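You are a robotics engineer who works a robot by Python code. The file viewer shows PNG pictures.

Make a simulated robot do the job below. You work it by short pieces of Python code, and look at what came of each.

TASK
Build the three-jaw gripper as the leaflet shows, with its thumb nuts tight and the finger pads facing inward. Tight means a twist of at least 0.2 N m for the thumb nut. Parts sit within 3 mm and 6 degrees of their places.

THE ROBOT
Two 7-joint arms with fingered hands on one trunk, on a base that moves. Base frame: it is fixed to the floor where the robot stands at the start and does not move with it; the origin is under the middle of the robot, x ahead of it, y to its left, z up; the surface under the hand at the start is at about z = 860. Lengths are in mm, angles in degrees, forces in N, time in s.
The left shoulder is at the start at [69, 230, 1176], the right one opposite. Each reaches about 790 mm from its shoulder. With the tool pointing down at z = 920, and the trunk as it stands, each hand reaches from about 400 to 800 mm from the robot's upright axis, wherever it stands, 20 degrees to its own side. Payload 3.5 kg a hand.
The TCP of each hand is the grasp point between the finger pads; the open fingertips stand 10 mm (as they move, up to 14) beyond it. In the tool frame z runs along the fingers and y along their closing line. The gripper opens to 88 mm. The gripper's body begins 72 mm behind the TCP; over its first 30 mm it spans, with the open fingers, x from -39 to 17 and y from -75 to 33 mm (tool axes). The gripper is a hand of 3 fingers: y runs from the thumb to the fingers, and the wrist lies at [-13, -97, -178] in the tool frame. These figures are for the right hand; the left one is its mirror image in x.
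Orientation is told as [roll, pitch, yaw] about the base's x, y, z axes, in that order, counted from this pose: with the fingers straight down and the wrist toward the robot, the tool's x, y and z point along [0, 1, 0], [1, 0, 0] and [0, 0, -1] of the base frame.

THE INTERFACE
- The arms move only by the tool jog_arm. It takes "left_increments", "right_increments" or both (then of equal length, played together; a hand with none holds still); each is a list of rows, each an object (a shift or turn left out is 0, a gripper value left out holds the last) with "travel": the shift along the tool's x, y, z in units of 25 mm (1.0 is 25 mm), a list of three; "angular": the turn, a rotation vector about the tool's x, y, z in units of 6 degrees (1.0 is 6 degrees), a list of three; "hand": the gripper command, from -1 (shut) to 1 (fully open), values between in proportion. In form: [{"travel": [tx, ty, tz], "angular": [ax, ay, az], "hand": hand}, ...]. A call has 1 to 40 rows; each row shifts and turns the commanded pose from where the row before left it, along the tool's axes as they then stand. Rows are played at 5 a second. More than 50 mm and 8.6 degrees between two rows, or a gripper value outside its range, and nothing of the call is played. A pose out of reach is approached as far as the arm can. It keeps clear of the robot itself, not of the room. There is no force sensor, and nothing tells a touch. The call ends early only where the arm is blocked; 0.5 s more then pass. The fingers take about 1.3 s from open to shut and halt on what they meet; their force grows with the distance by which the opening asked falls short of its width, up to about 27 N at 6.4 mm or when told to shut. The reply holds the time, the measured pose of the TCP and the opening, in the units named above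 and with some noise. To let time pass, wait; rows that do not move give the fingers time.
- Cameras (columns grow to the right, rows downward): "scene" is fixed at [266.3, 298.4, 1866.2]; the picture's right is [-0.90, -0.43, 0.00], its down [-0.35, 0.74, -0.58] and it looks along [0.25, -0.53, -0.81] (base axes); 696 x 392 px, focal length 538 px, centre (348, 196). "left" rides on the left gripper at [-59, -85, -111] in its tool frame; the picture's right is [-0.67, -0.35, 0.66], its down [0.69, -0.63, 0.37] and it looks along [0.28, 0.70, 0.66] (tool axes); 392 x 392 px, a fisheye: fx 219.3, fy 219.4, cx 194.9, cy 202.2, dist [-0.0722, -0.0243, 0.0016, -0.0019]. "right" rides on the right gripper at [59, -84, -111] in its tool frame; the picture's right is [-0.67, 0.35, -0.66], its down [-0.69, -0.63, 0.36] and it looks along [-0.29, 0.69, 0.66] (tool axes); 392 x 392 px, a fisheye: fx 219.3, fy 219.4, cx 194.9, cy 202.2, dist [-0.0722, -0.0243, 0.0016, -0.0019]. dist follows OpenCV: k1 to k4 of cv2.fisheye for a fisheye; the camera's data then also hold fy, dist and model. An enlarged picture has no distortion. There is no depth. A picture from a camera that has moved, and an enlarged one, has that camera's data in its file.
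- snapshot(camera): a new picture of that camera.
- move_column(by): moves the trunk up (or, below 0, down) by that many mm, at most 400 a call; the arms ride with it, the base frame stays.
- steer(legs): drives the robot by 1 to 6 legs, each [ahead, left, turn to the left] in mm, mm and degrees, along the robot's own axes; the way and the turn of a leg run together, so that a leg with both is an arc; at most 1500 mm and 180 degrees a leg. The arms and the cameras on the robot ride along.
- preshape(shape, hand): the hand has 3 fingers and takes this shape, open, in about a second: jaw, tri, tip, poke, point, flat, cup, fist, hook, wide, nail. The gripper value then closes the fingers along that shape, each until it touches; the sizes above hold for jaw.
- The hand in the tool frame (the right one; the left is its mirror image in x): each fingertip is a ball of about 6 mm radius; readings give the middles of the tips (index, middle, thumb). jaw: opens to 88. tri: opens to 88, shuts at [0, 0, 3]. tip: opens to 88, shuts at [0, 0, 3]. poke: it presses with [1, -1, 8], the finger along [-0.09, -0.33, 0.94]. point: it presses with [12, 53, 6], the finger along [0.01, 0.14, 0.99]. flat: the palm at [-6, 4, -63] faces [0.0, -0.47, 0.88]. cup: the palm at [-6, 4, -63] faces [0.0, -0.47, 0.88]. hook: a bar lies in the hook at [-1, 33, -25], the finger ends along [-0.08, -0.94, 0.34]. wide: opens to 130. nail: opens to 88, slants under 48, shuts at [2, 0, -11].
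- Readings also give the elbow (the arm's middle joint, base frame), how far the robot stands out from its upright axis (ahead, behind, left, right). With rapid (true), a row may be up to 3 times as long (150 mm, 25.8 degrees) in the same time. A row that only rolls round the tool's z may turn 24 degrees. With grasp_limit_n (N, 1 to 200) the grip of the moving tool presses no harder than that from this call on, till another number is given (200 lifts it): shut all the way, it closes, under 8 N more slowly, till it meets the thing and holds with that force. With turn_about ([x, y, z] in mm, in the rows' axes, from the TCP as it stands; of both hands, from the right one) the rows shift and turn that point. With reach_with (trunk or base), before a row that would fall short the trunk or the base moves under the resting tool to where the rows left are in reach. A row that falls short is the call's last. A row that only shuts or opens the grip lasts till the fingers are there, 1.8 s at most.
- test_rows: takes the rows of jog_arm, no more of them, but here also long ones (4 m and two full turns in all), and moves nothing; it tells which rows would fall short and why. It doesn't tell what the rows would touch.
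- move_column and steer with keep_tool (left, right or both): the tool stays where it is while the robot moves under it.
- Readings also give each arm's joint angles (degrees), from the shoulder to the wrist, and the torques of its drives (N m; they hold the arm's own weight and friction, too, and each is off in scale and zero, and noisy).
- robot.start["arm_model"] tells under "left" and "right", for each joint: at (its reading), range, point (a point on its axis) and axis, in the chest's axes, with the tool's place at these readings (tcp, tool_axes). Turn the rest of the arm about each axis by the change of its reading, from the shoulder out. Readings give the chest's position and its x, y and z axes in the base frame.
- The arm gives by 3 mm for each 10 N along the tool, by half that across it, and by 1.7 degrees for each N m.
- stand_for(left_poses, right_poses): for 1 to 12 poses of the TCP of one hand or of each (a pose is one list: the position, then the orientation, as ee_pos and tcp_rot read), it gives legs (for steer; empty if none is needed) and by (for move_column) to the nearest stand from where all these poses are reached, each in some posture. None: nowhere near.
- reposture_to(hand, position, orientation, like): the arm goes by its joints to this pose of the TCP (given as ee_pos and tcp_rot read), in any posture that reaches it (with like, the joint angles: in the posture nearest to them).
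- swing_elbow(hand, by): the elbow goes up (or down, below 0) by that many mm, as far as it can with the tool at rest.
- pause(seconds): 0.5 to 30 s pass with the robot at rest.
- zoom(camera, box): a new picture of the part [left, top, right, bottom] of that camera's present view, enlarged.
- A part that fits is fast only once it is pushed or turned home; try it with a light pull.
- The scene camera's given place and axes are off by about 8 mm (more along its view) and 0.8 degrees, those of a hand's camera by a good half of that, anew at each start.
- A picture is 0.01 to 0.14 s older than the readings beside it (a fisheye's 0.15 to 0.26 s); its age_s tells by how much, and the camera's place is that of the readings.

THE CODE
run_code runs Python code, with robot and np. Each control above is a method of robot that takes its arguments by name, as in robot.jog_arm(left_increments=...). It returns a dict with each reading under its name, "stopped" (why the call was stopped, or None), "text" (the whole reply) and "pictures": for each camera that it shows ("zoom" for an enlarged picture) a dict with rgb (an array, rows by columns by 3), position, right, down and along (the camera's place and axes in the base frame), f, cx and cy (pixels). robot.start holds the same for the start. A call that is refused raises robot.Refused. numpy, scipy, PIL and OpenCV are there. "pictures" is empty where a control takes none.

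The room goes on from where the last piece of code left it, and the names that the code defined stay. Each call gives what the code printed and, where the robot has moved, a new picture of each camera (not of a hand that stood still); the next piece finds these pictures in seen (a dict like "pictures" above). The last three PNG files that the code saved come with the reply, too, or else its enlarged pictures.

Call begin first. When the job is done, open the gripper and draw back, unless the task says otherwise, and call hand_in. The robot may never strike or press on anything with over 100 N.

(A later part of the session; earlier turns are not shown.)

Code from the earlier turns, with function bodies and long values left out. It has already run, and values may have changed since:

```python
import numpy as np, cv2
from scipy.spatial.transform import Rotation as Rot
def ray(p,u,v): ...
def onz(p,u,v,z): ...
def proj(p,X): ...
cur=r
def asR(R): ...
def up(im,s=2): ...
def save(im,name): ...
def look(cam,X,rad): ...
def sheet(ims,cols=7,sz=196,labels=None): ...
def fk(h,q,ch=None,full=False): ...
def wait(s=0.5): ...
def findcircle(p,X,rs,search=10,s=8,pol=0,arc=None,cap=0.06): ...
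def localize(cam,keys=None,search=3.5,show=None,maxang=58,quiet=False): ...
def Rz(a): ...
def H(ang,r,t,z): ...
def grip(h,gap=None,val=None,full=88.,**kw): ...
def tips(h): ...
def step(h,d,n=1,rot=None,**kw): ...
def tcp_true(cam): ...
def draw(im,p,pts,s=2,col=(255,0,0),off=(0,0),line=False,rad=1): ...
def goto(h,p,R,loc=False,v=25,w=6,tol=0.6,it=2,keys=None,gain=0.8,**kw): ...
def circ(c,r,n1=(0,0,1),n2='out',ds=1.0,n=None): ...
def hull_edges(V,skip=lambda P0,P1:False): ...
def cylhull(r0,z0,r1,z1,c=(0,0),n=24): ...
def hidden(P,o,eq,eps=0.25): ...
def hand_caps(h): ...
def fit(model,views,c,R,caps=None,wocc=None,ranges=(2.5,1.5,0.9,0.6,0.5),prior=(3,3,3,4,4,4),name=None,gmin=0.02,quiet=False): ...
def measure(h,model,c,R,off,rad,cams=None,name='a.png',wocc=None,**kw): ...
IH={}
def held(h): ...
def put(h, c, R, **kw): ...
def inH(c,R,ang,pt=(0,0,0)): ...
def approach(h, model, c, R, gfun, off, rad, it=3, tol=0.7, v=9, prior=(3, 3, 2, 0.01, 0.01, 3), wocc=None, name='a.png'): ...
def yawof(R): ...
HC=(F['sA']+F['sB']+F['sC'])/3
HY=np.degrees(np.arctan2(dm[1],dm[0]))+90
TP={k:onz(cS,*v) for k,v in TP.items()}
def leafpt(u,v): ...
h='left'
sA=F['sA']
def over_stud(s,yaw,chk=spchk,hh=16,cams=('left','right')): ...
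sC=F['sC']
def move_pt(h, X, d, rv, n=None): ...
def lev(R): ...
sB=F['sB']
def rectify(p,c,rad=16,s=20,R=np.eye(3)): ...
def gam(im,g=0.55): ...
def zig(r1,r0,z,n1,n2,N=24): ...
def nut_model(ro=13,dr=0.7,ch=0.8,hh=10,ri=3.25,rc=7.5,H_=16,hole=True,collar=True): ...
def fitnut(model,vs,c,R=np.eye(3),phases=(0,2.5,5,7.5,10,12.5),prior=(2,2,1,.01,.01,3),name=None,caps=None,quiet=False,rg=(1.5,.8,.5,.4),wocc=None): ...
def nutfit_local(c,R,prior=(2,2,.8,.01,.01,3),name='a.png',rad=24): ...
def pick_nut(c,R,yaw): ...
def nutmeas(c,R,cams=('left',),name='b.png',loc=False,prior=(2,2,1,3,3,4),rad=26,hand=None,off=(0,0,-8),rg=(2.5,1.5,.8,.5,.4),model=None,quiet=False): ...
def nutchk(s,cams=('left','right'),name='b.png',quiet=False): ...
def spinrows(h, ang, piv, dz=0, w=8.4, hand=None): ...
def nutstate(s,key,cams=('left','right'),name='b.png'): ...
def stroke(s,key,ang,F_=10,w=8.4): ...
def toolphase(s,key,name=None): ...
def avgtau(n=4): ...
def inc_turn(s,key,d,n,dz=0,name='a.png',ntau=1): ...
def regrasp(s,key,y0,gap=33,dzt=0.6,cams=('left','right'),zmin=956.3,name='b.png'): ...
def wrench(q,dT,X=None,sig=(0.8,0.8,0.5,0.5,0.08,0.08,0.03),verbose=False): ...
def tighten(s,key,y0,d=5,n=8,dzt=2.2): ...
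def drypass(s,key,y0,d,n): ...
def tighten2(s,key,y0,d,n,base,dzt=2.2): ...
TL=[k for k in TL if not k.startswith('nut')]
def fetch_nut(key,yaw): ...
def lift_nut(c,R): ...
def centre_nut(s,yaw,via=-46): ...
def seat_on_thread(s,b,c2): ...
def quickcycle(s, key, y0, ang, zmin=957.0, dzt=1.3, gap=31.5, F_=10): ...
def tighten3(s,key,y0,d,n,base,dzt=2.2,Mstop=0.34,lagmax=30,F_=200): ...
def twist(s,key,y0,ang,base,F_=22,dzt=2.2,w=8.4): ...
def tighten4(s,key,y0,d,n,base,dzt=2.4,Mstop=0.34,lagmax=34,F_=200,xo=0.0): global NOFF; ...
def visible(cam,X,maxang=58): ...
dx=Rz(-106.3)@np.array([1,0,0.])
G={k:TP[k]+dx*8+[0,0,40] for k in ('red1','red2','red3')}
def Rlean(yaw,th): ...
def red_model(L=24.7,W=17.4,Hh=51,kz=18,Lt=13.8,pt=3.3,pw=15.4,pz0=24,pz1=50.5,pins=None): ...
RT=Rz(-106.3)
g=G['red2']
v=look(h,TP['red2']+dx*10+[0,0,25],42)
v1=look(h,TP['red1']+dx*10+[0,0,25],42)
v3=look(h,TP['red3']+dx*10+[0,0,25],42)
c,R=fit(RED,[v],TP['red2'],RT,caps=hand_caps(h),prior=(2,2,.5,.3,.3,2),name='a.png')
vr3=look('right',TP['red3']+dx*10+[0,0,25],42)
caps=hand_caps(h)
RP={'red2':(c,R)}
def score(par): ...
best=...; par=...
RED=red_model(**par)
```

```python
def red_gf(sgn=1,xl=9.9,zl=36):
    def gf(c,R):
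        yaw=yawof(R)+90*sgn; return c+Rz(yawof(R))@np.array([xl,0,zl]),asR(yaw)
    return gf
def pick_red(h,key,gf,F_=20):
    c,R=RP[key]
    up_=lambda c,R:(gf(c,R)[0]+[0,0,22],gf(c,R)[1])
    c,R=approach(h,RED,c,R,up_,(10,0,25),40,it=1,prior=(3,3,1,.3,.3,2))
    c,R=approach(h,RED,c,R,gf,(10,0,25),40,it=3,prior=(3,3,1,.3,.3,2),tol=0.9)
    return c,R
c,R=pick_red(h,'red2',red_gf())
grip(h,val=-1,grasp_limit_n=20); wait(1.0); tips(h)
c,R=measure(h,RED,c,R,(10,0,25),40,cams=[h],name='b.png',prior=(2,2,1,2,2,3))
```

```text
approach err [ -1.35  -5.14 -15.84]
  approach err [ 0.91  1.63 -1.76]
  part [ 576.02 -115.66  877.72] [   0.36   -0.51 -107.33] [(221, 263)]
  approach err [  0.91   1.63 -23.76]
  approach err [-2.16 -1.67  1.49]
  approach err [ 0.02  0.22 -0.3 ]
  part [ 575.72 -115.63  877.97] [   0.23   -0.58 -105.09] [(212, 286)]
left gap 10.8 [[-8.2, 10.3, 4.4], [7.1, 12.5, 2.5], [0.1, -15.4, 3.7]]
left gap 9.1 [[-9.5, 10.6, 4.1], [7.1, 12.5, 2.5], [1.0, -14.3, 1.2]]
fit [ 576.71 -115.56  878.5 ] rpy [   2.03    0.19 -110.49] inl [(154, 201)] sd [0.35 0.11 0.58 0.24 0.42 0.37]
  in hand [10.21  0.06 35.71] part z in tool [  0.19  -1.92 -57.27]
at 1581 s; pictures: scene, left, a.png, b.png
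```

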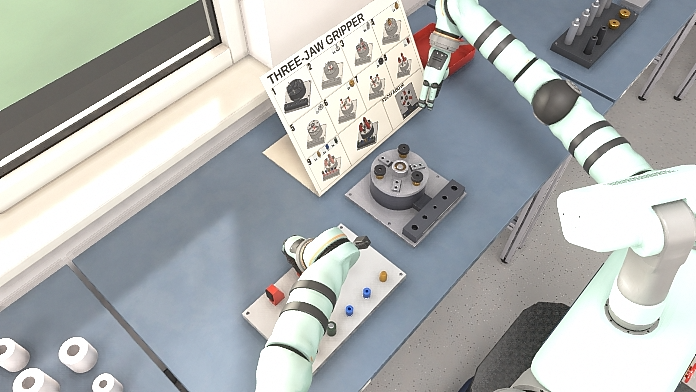

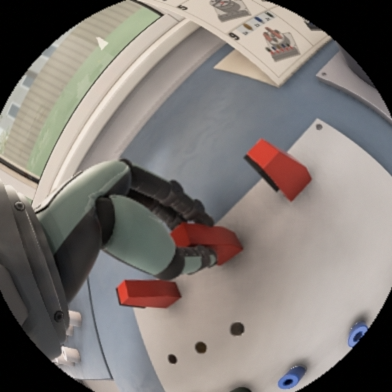

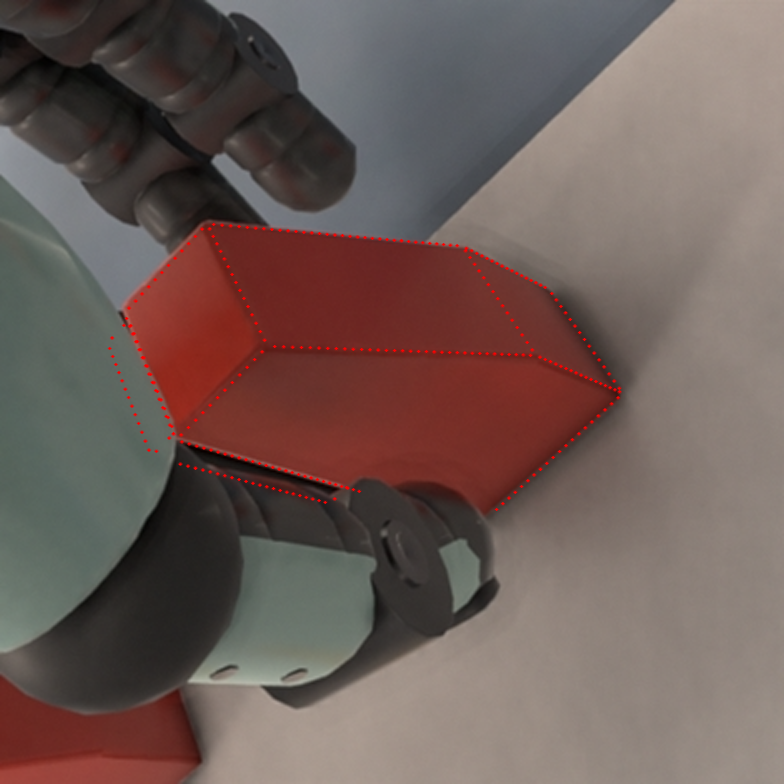

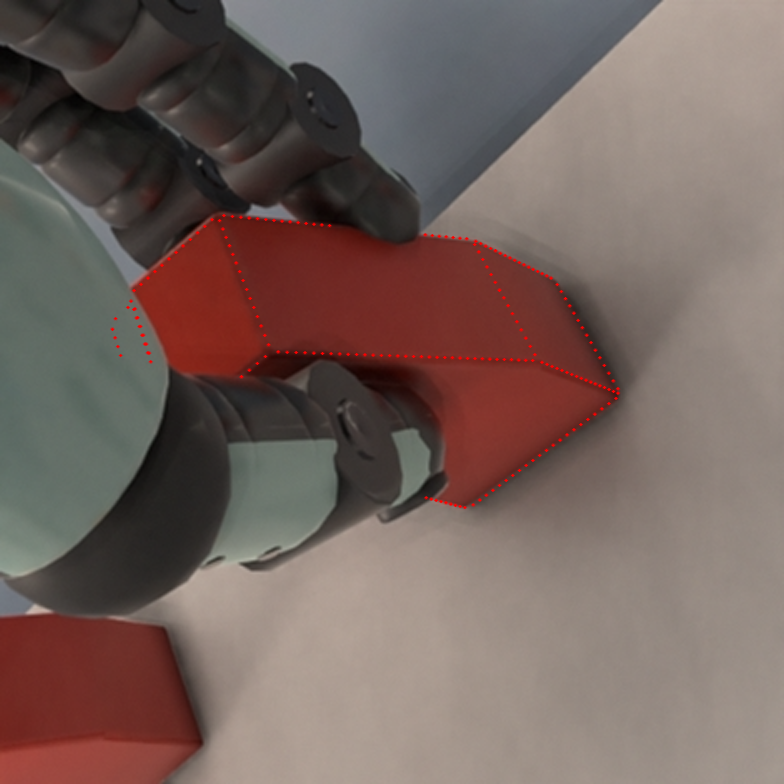

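```python
grip(h,30); wait()
c,R=fit(RED,[look(h,c+R@np.array([10,0,25]),40)],c,R,caps=hand_caps(h),prior=(2,2,1,1,1,4))
gfw=lambda c,R:(c+Rz(yawof(R))@np.array([11.7,0,28]),asR(-16.3))
c,R=approach(h,RED,c,R,gfw,(10,0,25),40,it=3,prior=(3,3,1,.5,.5,2),tol=0.9)
grip(h,val=-1,grasp_limit_n=16); wait(1.0); tips(h)
c,R=measure(h,RED,c,R,(10,0,25),40,cams=[h],name='b.png',prior=(2,2,1,2,2,3))
```

```text
left gap 28.5 [[-7.4, 20.4, 2.7], [6.9, 21.1, 2.5], [-0.7, -21.9, 2.6]]
fit [ 576.87 -115.72  878.97] rpy [   1.07   -0.02 -112.14] inl [(159, 225)] sd [0.41 0.11 0.58 0.25 0.38 0.43]
  approach err [-0.66 -1.15 -7.3 ]
  approach err [-0.79  0.9  -0.55]
  approach err [ 0.83  0.29 -0.27]
  approach err [-0.19 -0.29 -0.18]
  part [ 575.65 -115.48  879.09] [   0.61   -0.38 -111.92] [(136, 216)]
left gap 14.3 [[-6.4, 13.4, 3.0], [7.5, 13.3, 3.4], [-0.5, -11.5, 1.7]]
left gap 13.8 [[-6.4, 13.4, 3.0], [7.8, 13.4, 2.8], [-0.5, -11.5, 1.7]]
fit [ 575.13 -114.92  878.8 ] rpy [   0.09   -0.83 -108.92] inl [(139, 189)] sd [0.44 0.11 0.69 0.23 0.5  0.41]
  in hand [11.67  0.18 28.27] part z in tool [  0.87   0.16 -57.29]
at 1589 s; pictures: scene, left, a.png, b.png
```

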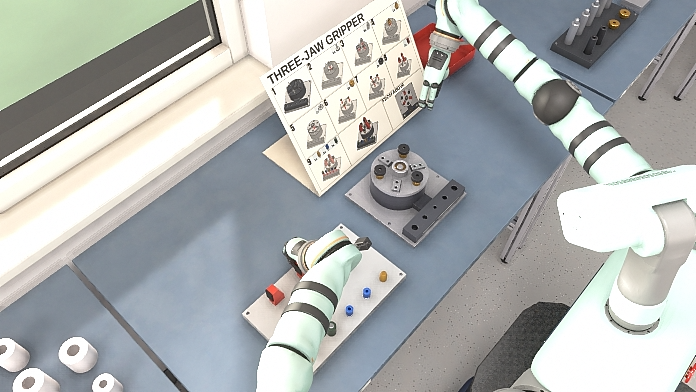

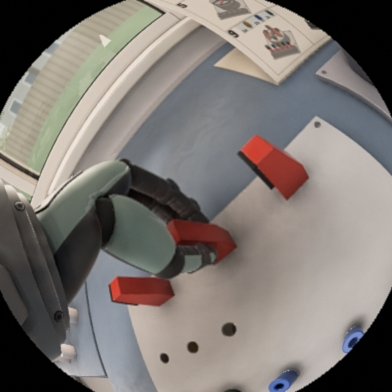

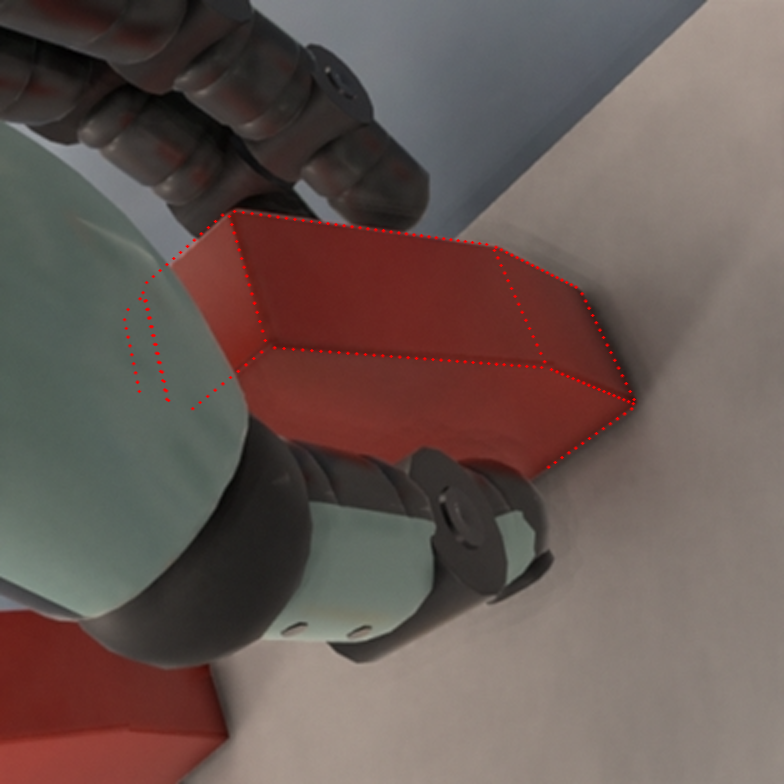

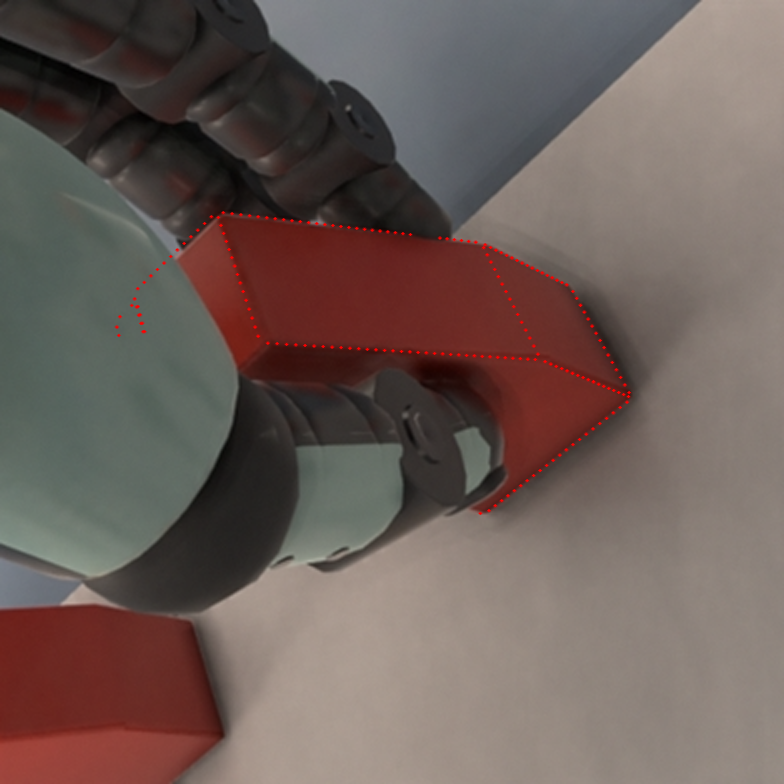

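```python
step(h,(0,0,16),n=4); step(h,(0,0,120),n=7); wait(); tips(h)
c,R=held(h); c,R=measure(h,RED,c,R,(10,0,25),40,cams=[h],name='b.png',prior=(2,2,1,2,2,3))
Rg=Rz(HY-120)
put(h,np.array([520,-260,1030]),Rz(-120),it=1)
put(h,H(-120,31,0,1040),Rg,it=1); wait(); localize('left'); localize('right')
c,R=held(h); c,R=measure(h,RED,c,R,(10,0,20),42,cams=[h,'right'],name='b.png',prior=(3,3,2,2,2,3))
vp=look('right',c+R@np.array([10,0,-3]),18); vs_=look('scene',c+R@np.array([10,0,-3]),18)
im=up(vp['rgb'],2); draw(im,vp,np.array([c+R@np.array([x,0,z]) for x in (3,17) for z in range(-12,1,2)]))
save(np.hstack([im,up(vs_['rgb'],2)[:,304:1088]]),'a.png')
```

```text
left gap 13.7 [[-6.4, 13.4, 3.0], [7.0, 12.6, 3.2], [1.0, -12.2, 1.4]]
fit [ 576.16 -116.41 1015.92] rpy [  -0.08   -0.32 -109.07] inl [(152, 197)] sd [0.43 0.11 0.65 0.23 0.43 0.4 ]
  in hand [12.05  0.33 28.56] part z in tool [  0.41   0.35 -57.3 ]
left at [ 514.32 -272.55 1057.66] [  0.06  -0.2  -26.94] err [ 0.4  -1.9  -0.81] q [119.6, 51.2, -77.7, 101.0, 106.2, -92.6, 97.2]
left at [ 459.73 -445.02 1070.1 ] [  0.41  -0.24 -43.93] err [-0.66  0.09  1.62] q [123.2, 21.5, -72.7, 71.2, 105.1, -88.4, 79.3]
loc left ['FR', 'NR', 'm1', 'm2', 'm3', 'm4', 'm5', 'TFR'] rot [0.03 0.02 0.01] shift [-2.17  1.19  0.91] res 0.04
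loc right ['FR', 'NR', 'm1', 'm2', 'm3', 'm4', 'm5'] rot [ 0.04 -0.03  0.02] shift [ 1.    0.94 -0.78] res 0.12
fit [ 467.4  -436.27 1040.81] rpy [   0.13   -0.21 -134.67] inl [(117, 192), (155, 185)] sd [0.1  0.12 0.07 0.18 0.19 0.31]
  in hand [11.6  -0.31 28.8 ] part z in tool [  0.61   0.11 -57.3 ]
at 1597 s; pictures: scene, left, b.png, a.png
```

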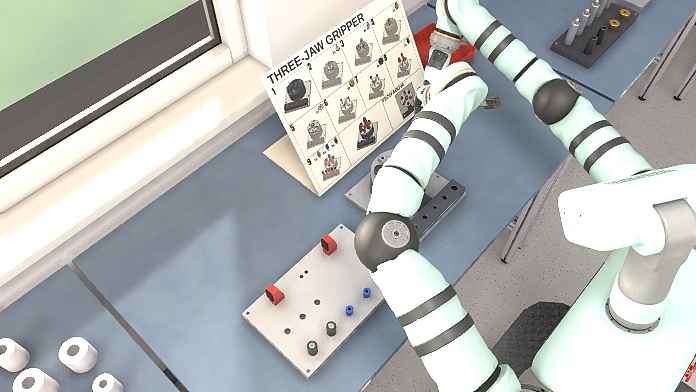

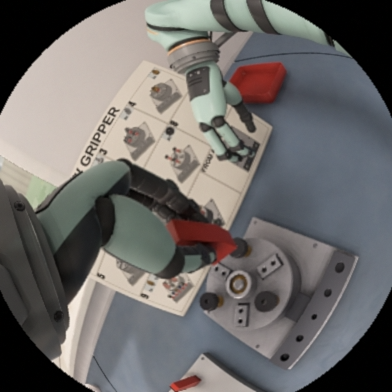

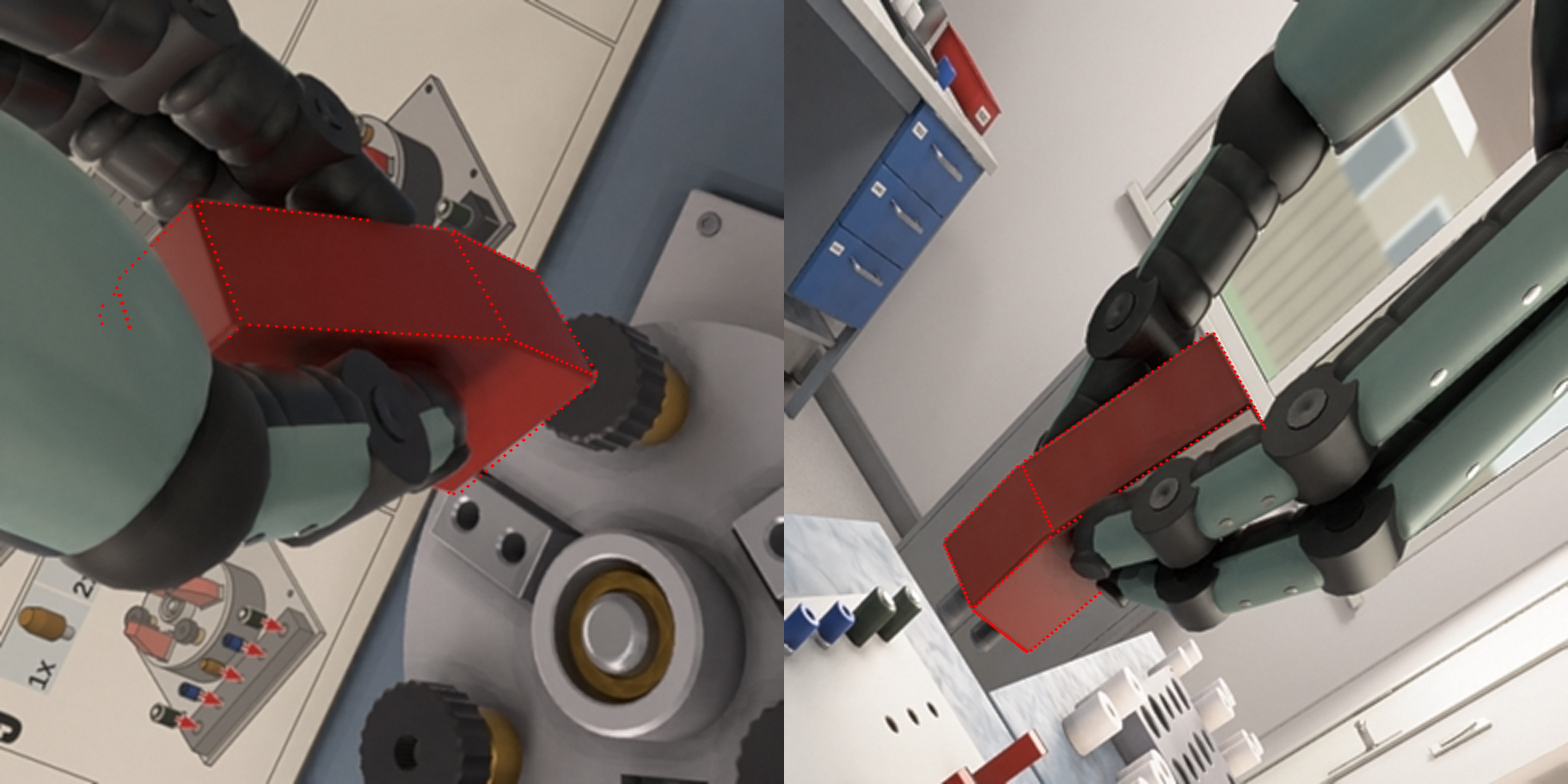

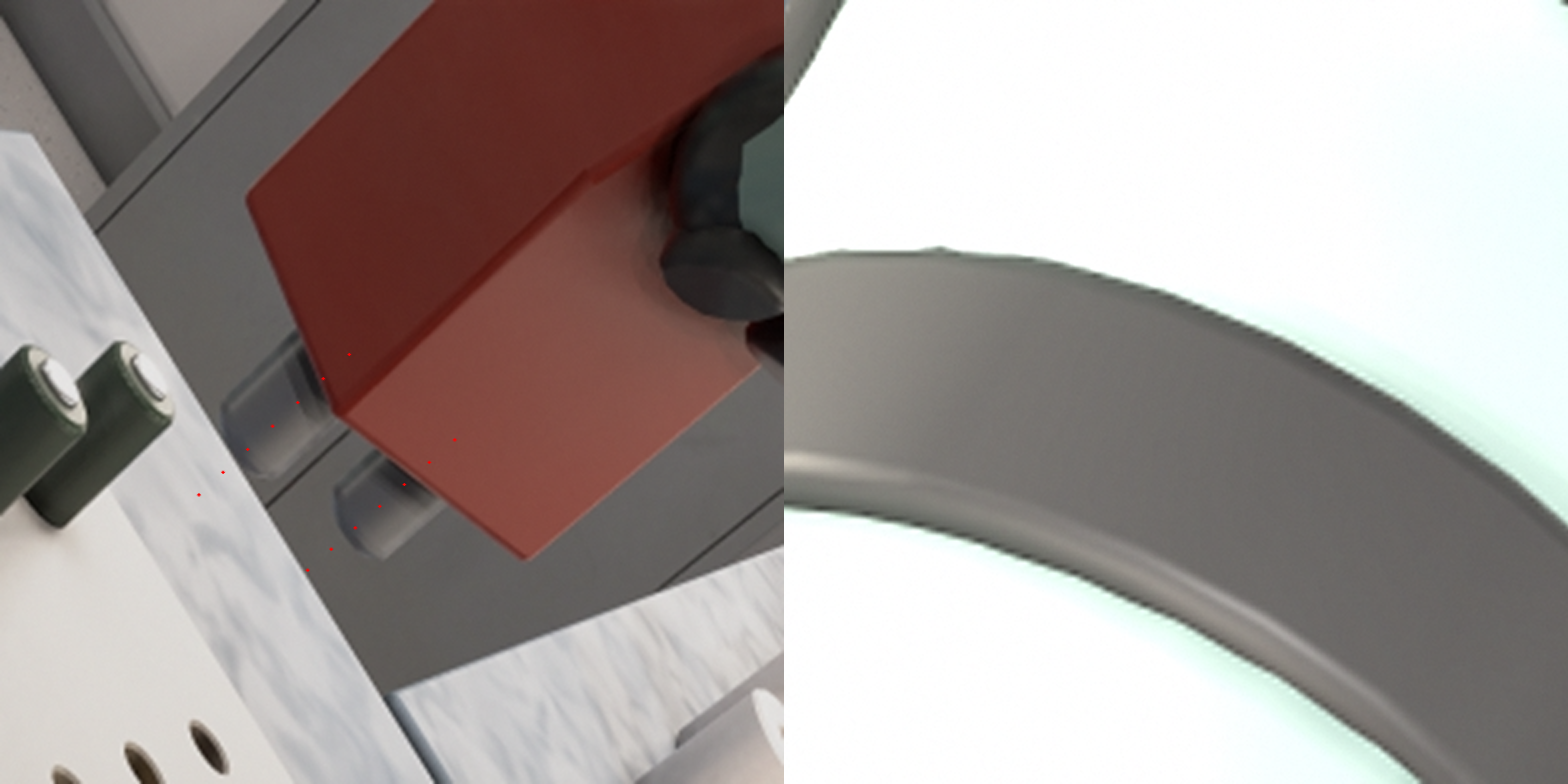

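```python
def pinmodel(r=2.5,l=8,d=14):
    return dict(E=np.vstack([circ((x,0,-l+0.1),r-0.7,'out','out',ds=0.4) for x in (-d/2,d/2)]),sil=[(x,0,r,-2.5,r,-l+1) for x in (-d/2,d/2)],occ=[cylhull(r-0.1,-l+1,r-0.1,0,c=(x,0)) for x in (-d/2,d/2)])
# silhouettes only, free along the part's x
for r_ in (2.3,2.5,2.7):
    sc_=[]
    g_=cv2.GaussianBlur(vp['rgb'].astype(np.float32),(0,0),0.8)
    for x0 in np.arange(2,6,0.1):
        tot=0
        for x in (x0,x0+14):
            P=np.array([c+R@np.array([x,0,z]) for z in np.arange(-6.5,-3,0.25)]); d=P[0]-vp['position']; n=np.cross(d,[0,0,1.]); n/=np.linalg.norm(n)
            for sg in (1,-1):
                f=lambda o: np.array([cv2.getRectSubPix(g_,(1,1),tuple(map(float,u)))[0,0] for u in proj(vp,P+n*sg*(r_+o))])
                tot+=np.sqrt(np.abs(f(0.15)-f(-0.15)).mean())
        sc_.append(tot)
    print(r_,np.arange(2,6,0.1)[np.argmax(sc_)].round(2),max(sc_))
def holes(an,cams=('left','right'),name='c.png'):
    out=[];ims=[]
    for rr in (34,48):
        X=H(an,rr,0,936.7); obs=[]
        for k in cams:
            if not visible(k,X,70): continue
            p=look(k,X,8); d=findcircle(p,X,3.75,search=2,s=8); ims.append(d['vis'])
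            P=onz(p,*d['uv'],936.7) if False else None
            o,u=ray(p,*d['uv']); P=o+u*(936.7-o[2])/u[2]; obs.append((k,d['score'],P)); print('  hole',an,rr,k,'score %.2f'%d['score'],inH(P,np.eye(3),an)[0])
        out.append(obs)
    save(sheet(ims,cols=4,sz=260),name); return out
o=holes(-120); o=holes(0,name='a.png'); o=holes(120,name='b.png')
```

```text
2.3 3.2 12.11834
2.5 2.8 11.698286
2.7 2.4 12.279278
  hole -120 34 left score 0.53 [ 34.32  -0.31 936.7 ]
  hole -120 34 right score 0.86 [ 34.64  -0.45 936.7 ]
  hole -120 48 left score 0.56 [ 48.34  -0.24 936.7 ]
  hole -120 48 right score 0.82 [ 48.64  -0.49 936.7 ]
  hole 0 34 left score 0.53 [ 34.43   0.04 936.7 ]
  hole 0 34 right score 0.27 [ 34.37  -0.08 936.7 ]
  hole 0 48 left score 0.59 [ 48.41  -0.04 936.7 ]
  hole 0 48 right score 0.63 [ 48.18  -0.19 936.7 ]
  hole 120 34 left score 0.54 [ 34.43  -0.08 936.7 ]
  hole 120 34 right score 0.33 [ 34.49   0.6  936.7 ]
  hole 120 48 left score 0.52 [ 48.44  -0.04 936.7 ]
  hole 120 48 right score 0.77 [ 48.11   0.23 936.7 ]
at 1597 s; pictures: c.png, a.png, b.png
```

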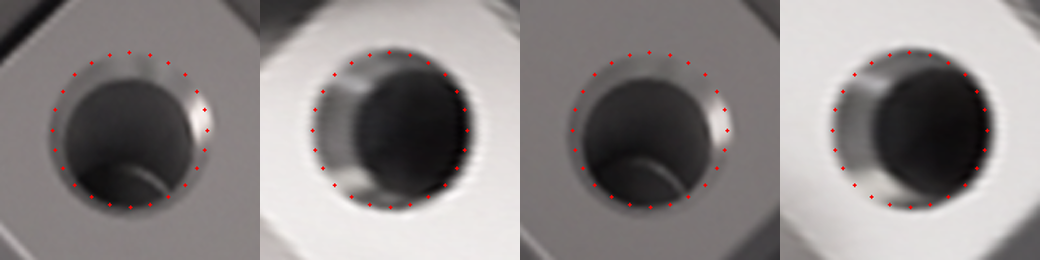

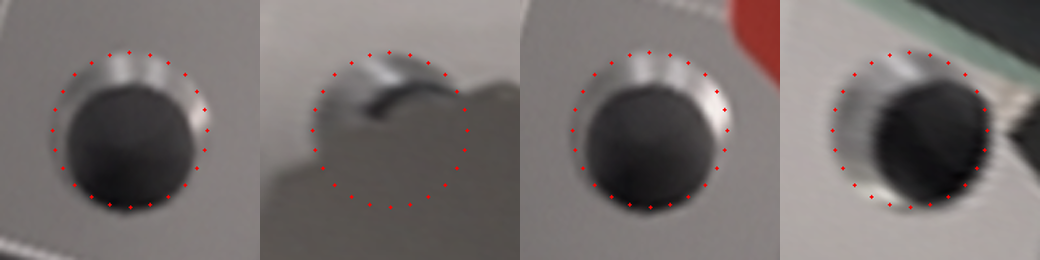

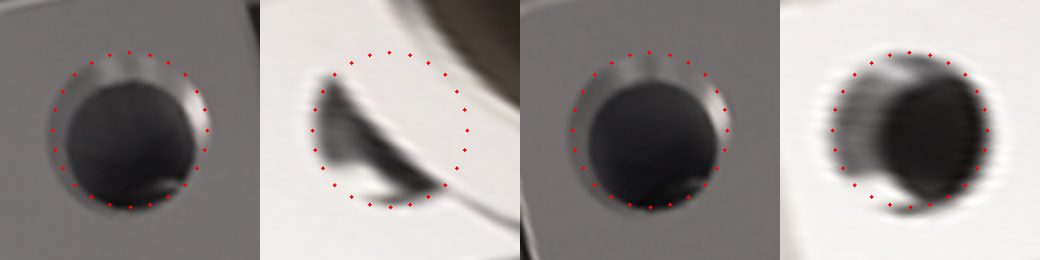

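```python
ims=[]
for x in (3.5,17.5):
    P=c+R@np.array([x,0,-5]); d=P-vp['position']; n=np.cross(d,[0,0,1.]); n/=np.linalg.norm(n)
    Q=np.c_[n,[0,0,1.],np.cross(n,[0,0,1.])]; im=gam(rectify(vp,P,rad=6,s=50,R=Q),0.8)
    im=cv2.normalize(im,None,0,255,cv2.NORM_MINMAX)
    for k in range(-5,6): cv2.line(im,(300+50*k,0),(300+50*k,15 if k else 600),(255,255,0),1); cv2.line(im,(0,300+50*k),(15,300+50*k),(255,255,0),1)
    ims.append(im); print('n . local x',n@R[:,0])
    g_=rectify(vp,P,rad=6,s=50,R=Q).astype(float)[300:370].mean((0,2)); gr=np.gradient(cv2.GaussianBlur(g_[None],(0,0),3)[0]); 
    from scipy.signal import find_peaks
    pk=find_peaks(np.abs(gr),height=0.1)[0]; print([(round((i-300)/50,2),round(gr[i],2)) for i in pk])
save(np.hstack(ims),'a.png')
```

```text
n . local x -0.5928424489370695
[(np.float64(-5.86), np.float64(0.7)), (np.float64(-5.6), np.float64(-0.65)), (np.float64(-5.24), np.float64(0.27)), (np.float64(-4.9), np.float64(-3.71)), (np.float64(-4.62), np.float64(3.4)), (np.float64(-4.28), np.float64(-0.16)), (np.float64(-3.08), np.float64(0.14)), (np.float64(-2.76), np.float64(-1.32)), (np.float64(-2.14), np.float64(1.31)), (np.float64(-1.74), np.float64(-1.08)), (np.float64(-0.56), np.float64(0.15)), (np.float64(-0.1), np.float64(0.13)), (np.float64(0.26), np.float64(0.25)), (np.float64(0.8), np.float64(0.39)), (np.float64(1.04), np.float64(0.48)), (np.float64(1.26), np.float64(0.5)), (np.float64(1.64), np.float64(0.42)), (np.float64(2.5), np.float64(0.79)), (np.float64(3.2), np.float64(-2.06)), (np.float64(3.54), np.float64(0.21)), (np.float64(5.1), np.float64(-0.13))]
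n . local x -0.6226741228062839
[(np.float64(-3.02), np.float64(-1.29)), (np.float64(-2.46), np.float64(1.3)), (np.float64(-2.1), np.float64(-1.08)), (np.float64(0.04), np.float64(0.23)), (np.float64(0.36), np.float64(0.3)), (np.float64(0.52), np.float64(0.31)), (np.float64(0.8), np.float64(0.5)), (np.float64(1.2), np.float64(0.54)), (np.float64(1.44), np.float64(0.46)), (np.float64(2.18), np.float64(0.55)), (np.float64(2.56), np.float64(-0.87)), (np.float64(2.92), np.float64(-1.29)), (np.float64(3.28), np.float64(0.31)), (np.float64(3.64), np.float64(-3.99)), (np.float64(3.92), np.float64(3.89)), (np.float64(4.24), np.float64(-0.18)), (np.float64(4.78), np.float64(-0.15)), (np.float64(5.88), np.float64(-0.13))]
at 1597 s; pictures: a.png
```

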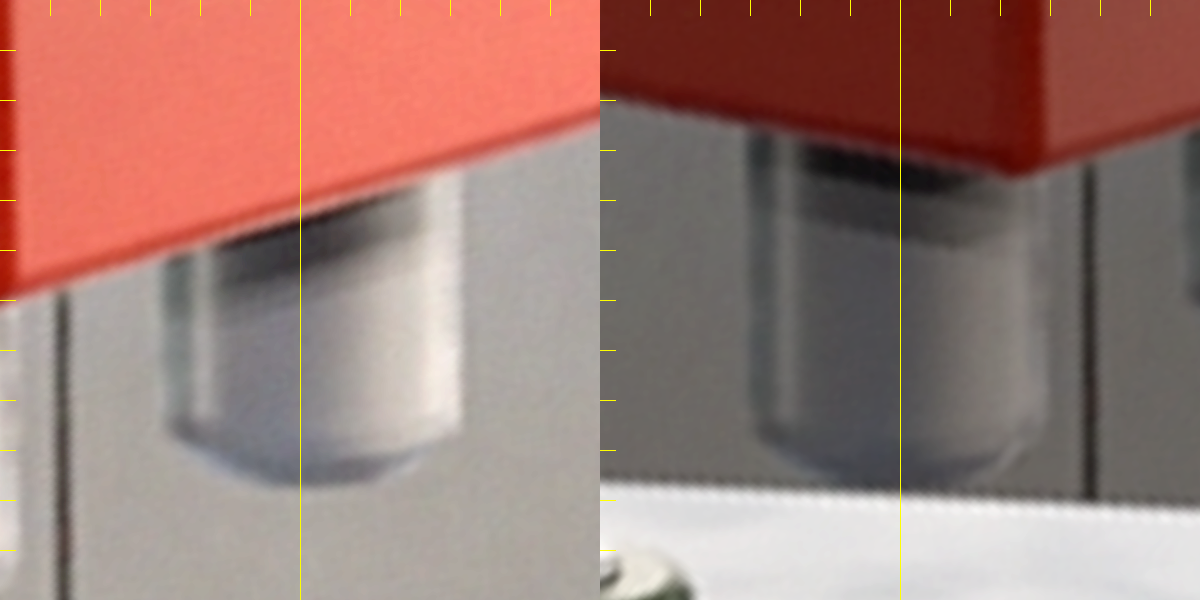

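```python
PM=np.array([10.35,0,-8.2]); HOLE={-120:(41.5,-0.35),0:(41.4,0.0),120:(41.4,0.0)}
REDP=red_model(**par,pins=(3.35,3.0,8.2))
def redchk(h,an,cams=('left','right'),name='b.png',c0=None,prior=(2,2,1.5,2,2,2),loc=True):
    if loc:
        for k in cams: localize(k,quiet=True)
    c,R=c0 or held(h); vs=[look(k,c+R@np.array([10,0,18]),42) for k in cams]
    nutocc=[cylhull(13,946,13,956.3,c=s[:2]) for s in (sA,sB,sC)]+[cylhull(18,930,18,948.7,c=HC[:2])]
    def wocc(W,o):
        m=W[:,2]<936.9
        for eq in nutocc: m|=hidden(W,o,eq)
        return m
    c,R=fit(REDP,vs,c,R,caps=hand_caps('left')+hand_caps('right'),wocc=wocc,prior=prior,name=name,quiet=True)
    p,Rt=tcp_true(h); IH[h]=(Rt.T@(c-p),Rt.T@R)
    T=H(an,*HOLE[an],936.7); e=c+R@PM-T; rv=np.degrees(Rot.from_matrix(Rz(HY+an)@R.T).as_rotvec())
    print('pins',e,'in slider axes',(Rz(-HY-an)@e)[:2],'bottom gap %.2f'%((c+R@[10.35,0,0])[2]-936.7),'rot needed',rv,fit.info,'in hand',IH[h][0])
    return e,rv,c,R
def red_align(h,an,cams=('left','right')):
    Rg=Rz(HY+an); T=H(an,*HOLE[an],936.7)
    put(h,T+[0,0,22]-Rg@PM,Rg,it=1); wait(); localize(h,quiet=True)
    put(h,T+[0,0,5]-Rg@PM,Rg,it=1); wait()
    e,rv,c,R=redchk(h,an,cams)
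    for i in range(4):
        if np.linalg.norm(e[:2])<0.55 and np.linalg.norm(rv)<0.9 and e[2]<4: break
        move_pt(h,T+e,(-e[0]*.7,-e[1]*.7,0.8*(2.5-e[2])),rv*0.85 if np.linalg.norm(rv)>0.6 else rv*0); wait(); e,rv,c,R=redchk(h,an,cams)
    return e,rv,c,R
e,rv,c,R=red_align('left',-120)
```

```text
left at [ 462.49 -442.53  992.05] [  0.87  -0.22 -45.41] err [ 1.95  2.43 -3.52] q [115.7, 21.3, -77.2, 77.4, 95.0, -80.8, 81.2]
left at [ 460.42 -444.86  980.13] [  0.4   -0.   -45.47] err [-0.12  0.1   1.55] q [114.6, 20.7, -77.6, 77.3, 93.8, -79.8, 81.5]
pins [-0.56 -0.44  6.58] in slider axes [ 0.71 -0.07] bottom gap 14.78 rot needed [-0.26 -0.24  2.06] [(143, 198), (209, 266)] in hand [11.75  0.14 28.57]
pins [ 1.56 -0.15  3.2 ] in slider axes [-1.02  1.18] bottom gap 11.40 rot needed [ 0.05 -0.07  0.89] [(149, 200), (215, 275)] in hand [11.69  0.11 28.58]
pins [0.91 0.8  3.38] in slider axes [-1.21  0.05] bottom gap 11.58 rot needed [-0.16  0.41 -0.08] [(144, 198), (220, 274)] in hand [11.73  0.26 28.54]
pins [-1.57 -1.4   2.29] in slider axes [ 2.11 -0.08] bottom gap 10.49 rot needed [ 0.93 -0.26 -1.04] [(132, 182), (206, 260)] in hand [10.71 -0.23 28.97]
pins [-0.38 -1.31  1.56] in slider axes [1.17 0.68] bottom gap 9.76 rot needed [ 0.17 -0.18 -0.31] [(135, 182), (199, 255)] in hand [10.66 -0.3  29.05]
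at 1604 s; pictures: scene, left, b.png
```

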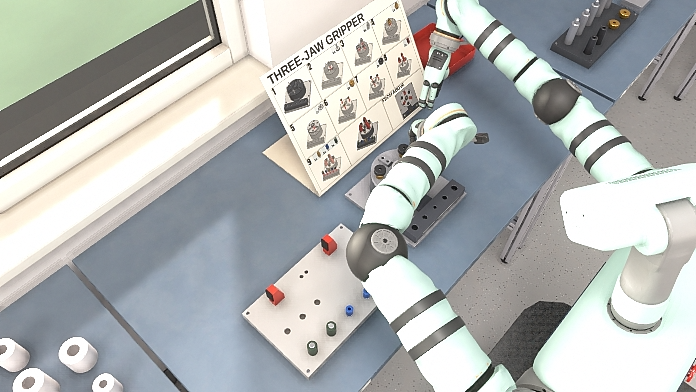

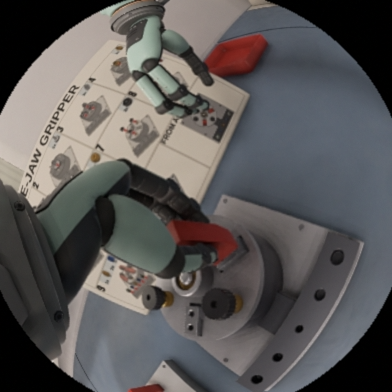

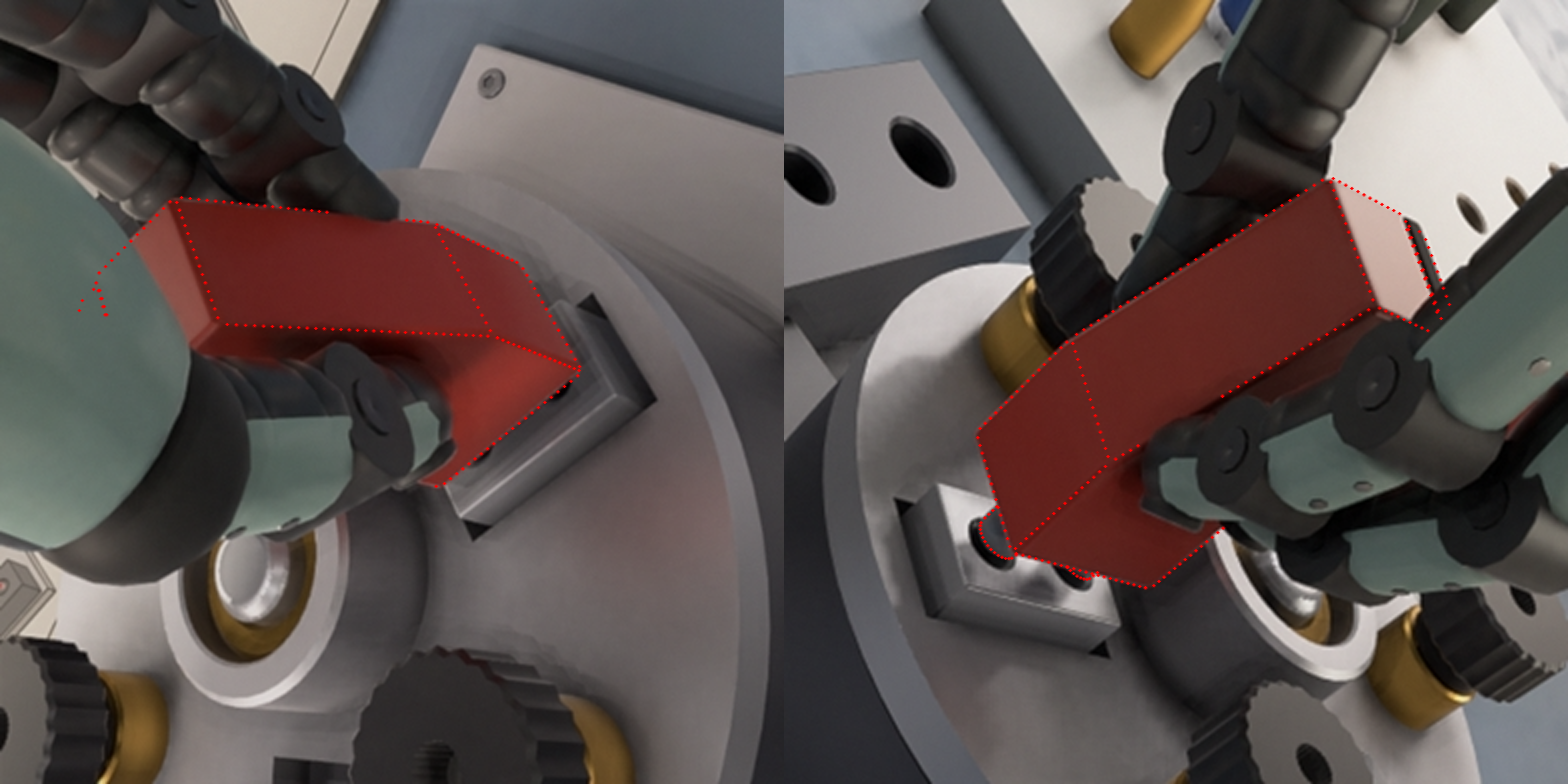

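```python
def red_fine(h,an,e,cams=('left','right'),n=6,tol=0.65):
    for i in range(n):
        if np.linalg.norm(e[:2])<tol: return True,e
        step(h,(-e[0]*.6,-e[1]*.6,0.5*(1.6-e[2]))); wait(); e,rv,c,R=redchk(h,an,cams)
    return np.linalg.norm(e[:2])<tol,e
ok,e=red_fine('left',-120,e)
if ok:
    step(h,(-e[0]*.4,-e[1]*.4,-e[2]-4),n=3); wait(); e,rv,c,R=redchk(h,-120); print(cur[h+'_joint torques'])
```

```text
pins [-0.74  0.3   1.82] in slider axes [ 0.33 -0.72] bottom gap 10.02 rot needed [ 0.23 -0.68  0.7 ] [(129, 192), (207, 255)] in hand [10.8  -0.17 29.04]
pins [0.36 1.1  1.92] in slider axes [-1.02 -0.55] bottom gap 10.12 rot needed [ 0.17 -0.61  0.82] [(128, 192), (192, 255)] in hand [10.87 -0.18 29.08]
pins [-0.01 -0.02  2.05] in slider axes [0.02 0.01] bottom gap 10.25 rot needed [ 0.17 -0.57  0.92] [(128, 192), (197, 255)] in hand [10.87 -0.14 29.05]
pins [ 0.15  0.55 -4.06] in slider axes [-0.49 -0.29] bottom gap 4.14 rot needed [ 0.51 -0.63  1.06] [(131, 187), (180, 224)] in hand [10.71 -0.08 29.13]
[15.31, 6.07, 5.18, -1.34, -0.22, 0.05, 0.1]
at 1609 s; pictures: scene, left, b.png
```

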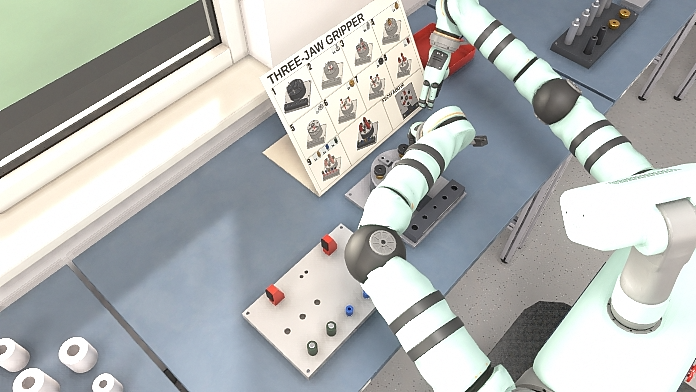

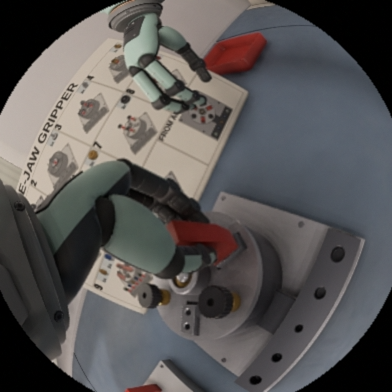

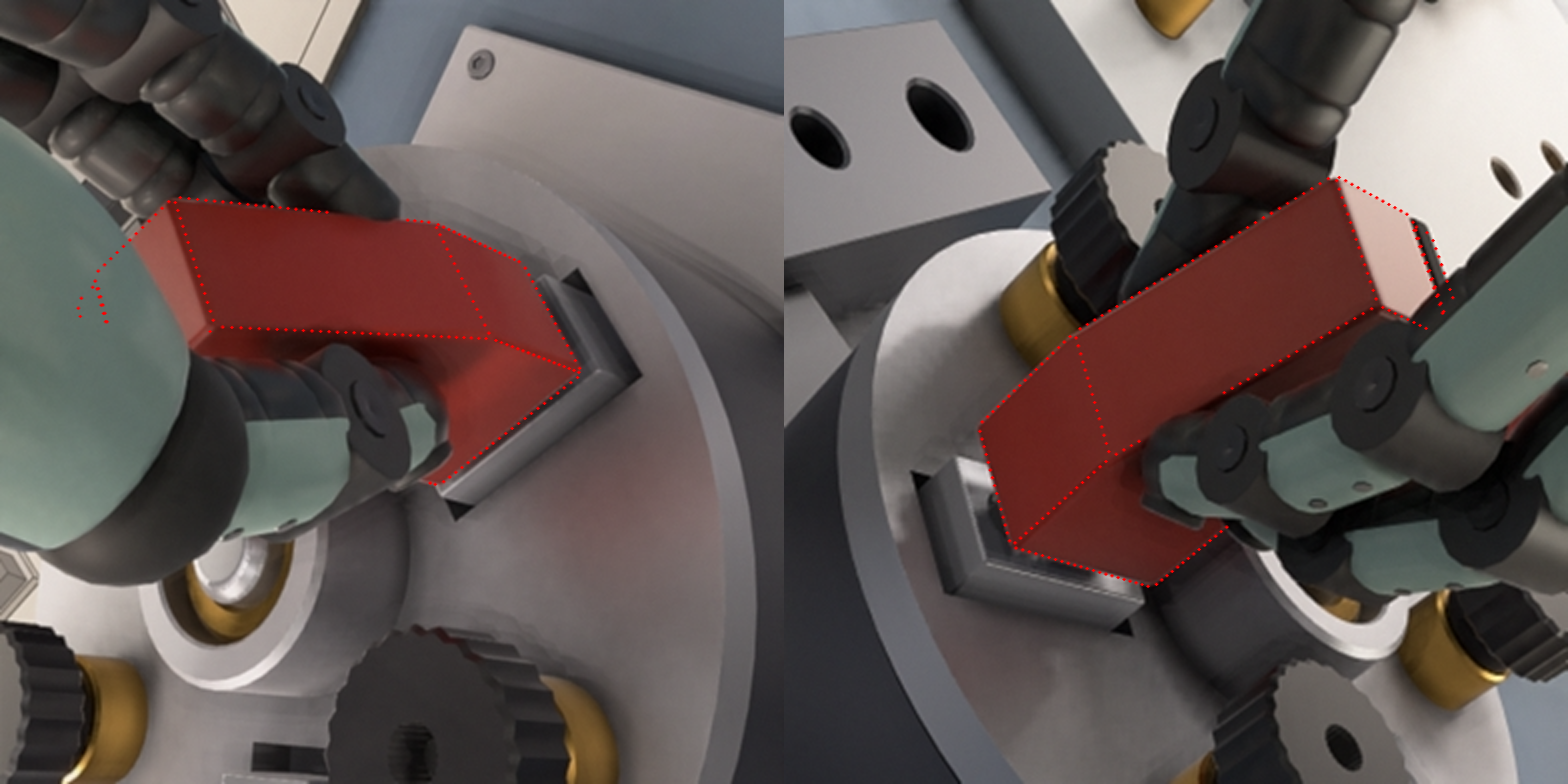

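```python
def force(h,T0):
    T=np.array(cur[h+'_joint torques']); q=np.array(cur[h+'_joint angles']); p,Rt,pts,axs=fk(h,q,full=True)
    J=np.c_[np.cross(axs,(p-pts)/1000),axs]; W=1/np.array((0.8,0.8,0.5,0.5,0.1,0.1,0.05)); A=np.vstack([J*W[:,None],np.diag(1/np.array([40,40,40,.3,.3,.3]))])
    return np.linalg.lstsq(A,np.r_[(T-T0)*W,np.zeros(6)],rcond=None)[0][:3]
T0=avgtau(2)
for d in (2.5,2,2,2):
    step(h,(0,0,-d),n=2); wait(); e,rv,c,R=redchk(h,-120); print('   force',force(h,T0).round(1),'tcp z',tcp_true(h)[0][2].round(1))
```

```text
pins [ 0.27  0.2  -6.22] in slider axes [-0.34  0.04] bottom gap 1.98 rot needed [ 1.54 -0.71 -0.22] [(111, 182), (178, 222)] in hand [10.41 -0.03 29.04]
   force [ 0.   0.2 -0.3] tcp z 967.2
pins [ 0.32 -0.03 -7.  ] in slider axes [-0.21  0.24] bottom gap 1.20 rot needed [ 1.07 -1.17 -0.69] [(116, 182), (169, 222)] in hand [10.42 -0.49 29.03]
   force [ 0.5 -0.5 -0.3] tcp z 966.4
pins [ 0.13  0.09 -7.9 ] in slider axes [-0.16  0.02] bottom gap 0.29 rot needed [ 1.02 -0.42 -1.08] [(108, 175), (166, 222)] in hand [10.51 -0.48 28.58]
   force [ 0.5  0.8 -2.9] tcp z 965.1
pins [ 0.05  0.09 -7.76] in slider axes [-0.1  -0.03] bottom gap 0.44 rot needed [ 0.88 -0.07 -1.12] [(116, 183), (176, 223)] in hand [10.67 -0.42 28.15]
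   force [ 0.1  1.3 -6.7] tcp z 964.9
at 1614 s; pictures: scene, left, b.png
```

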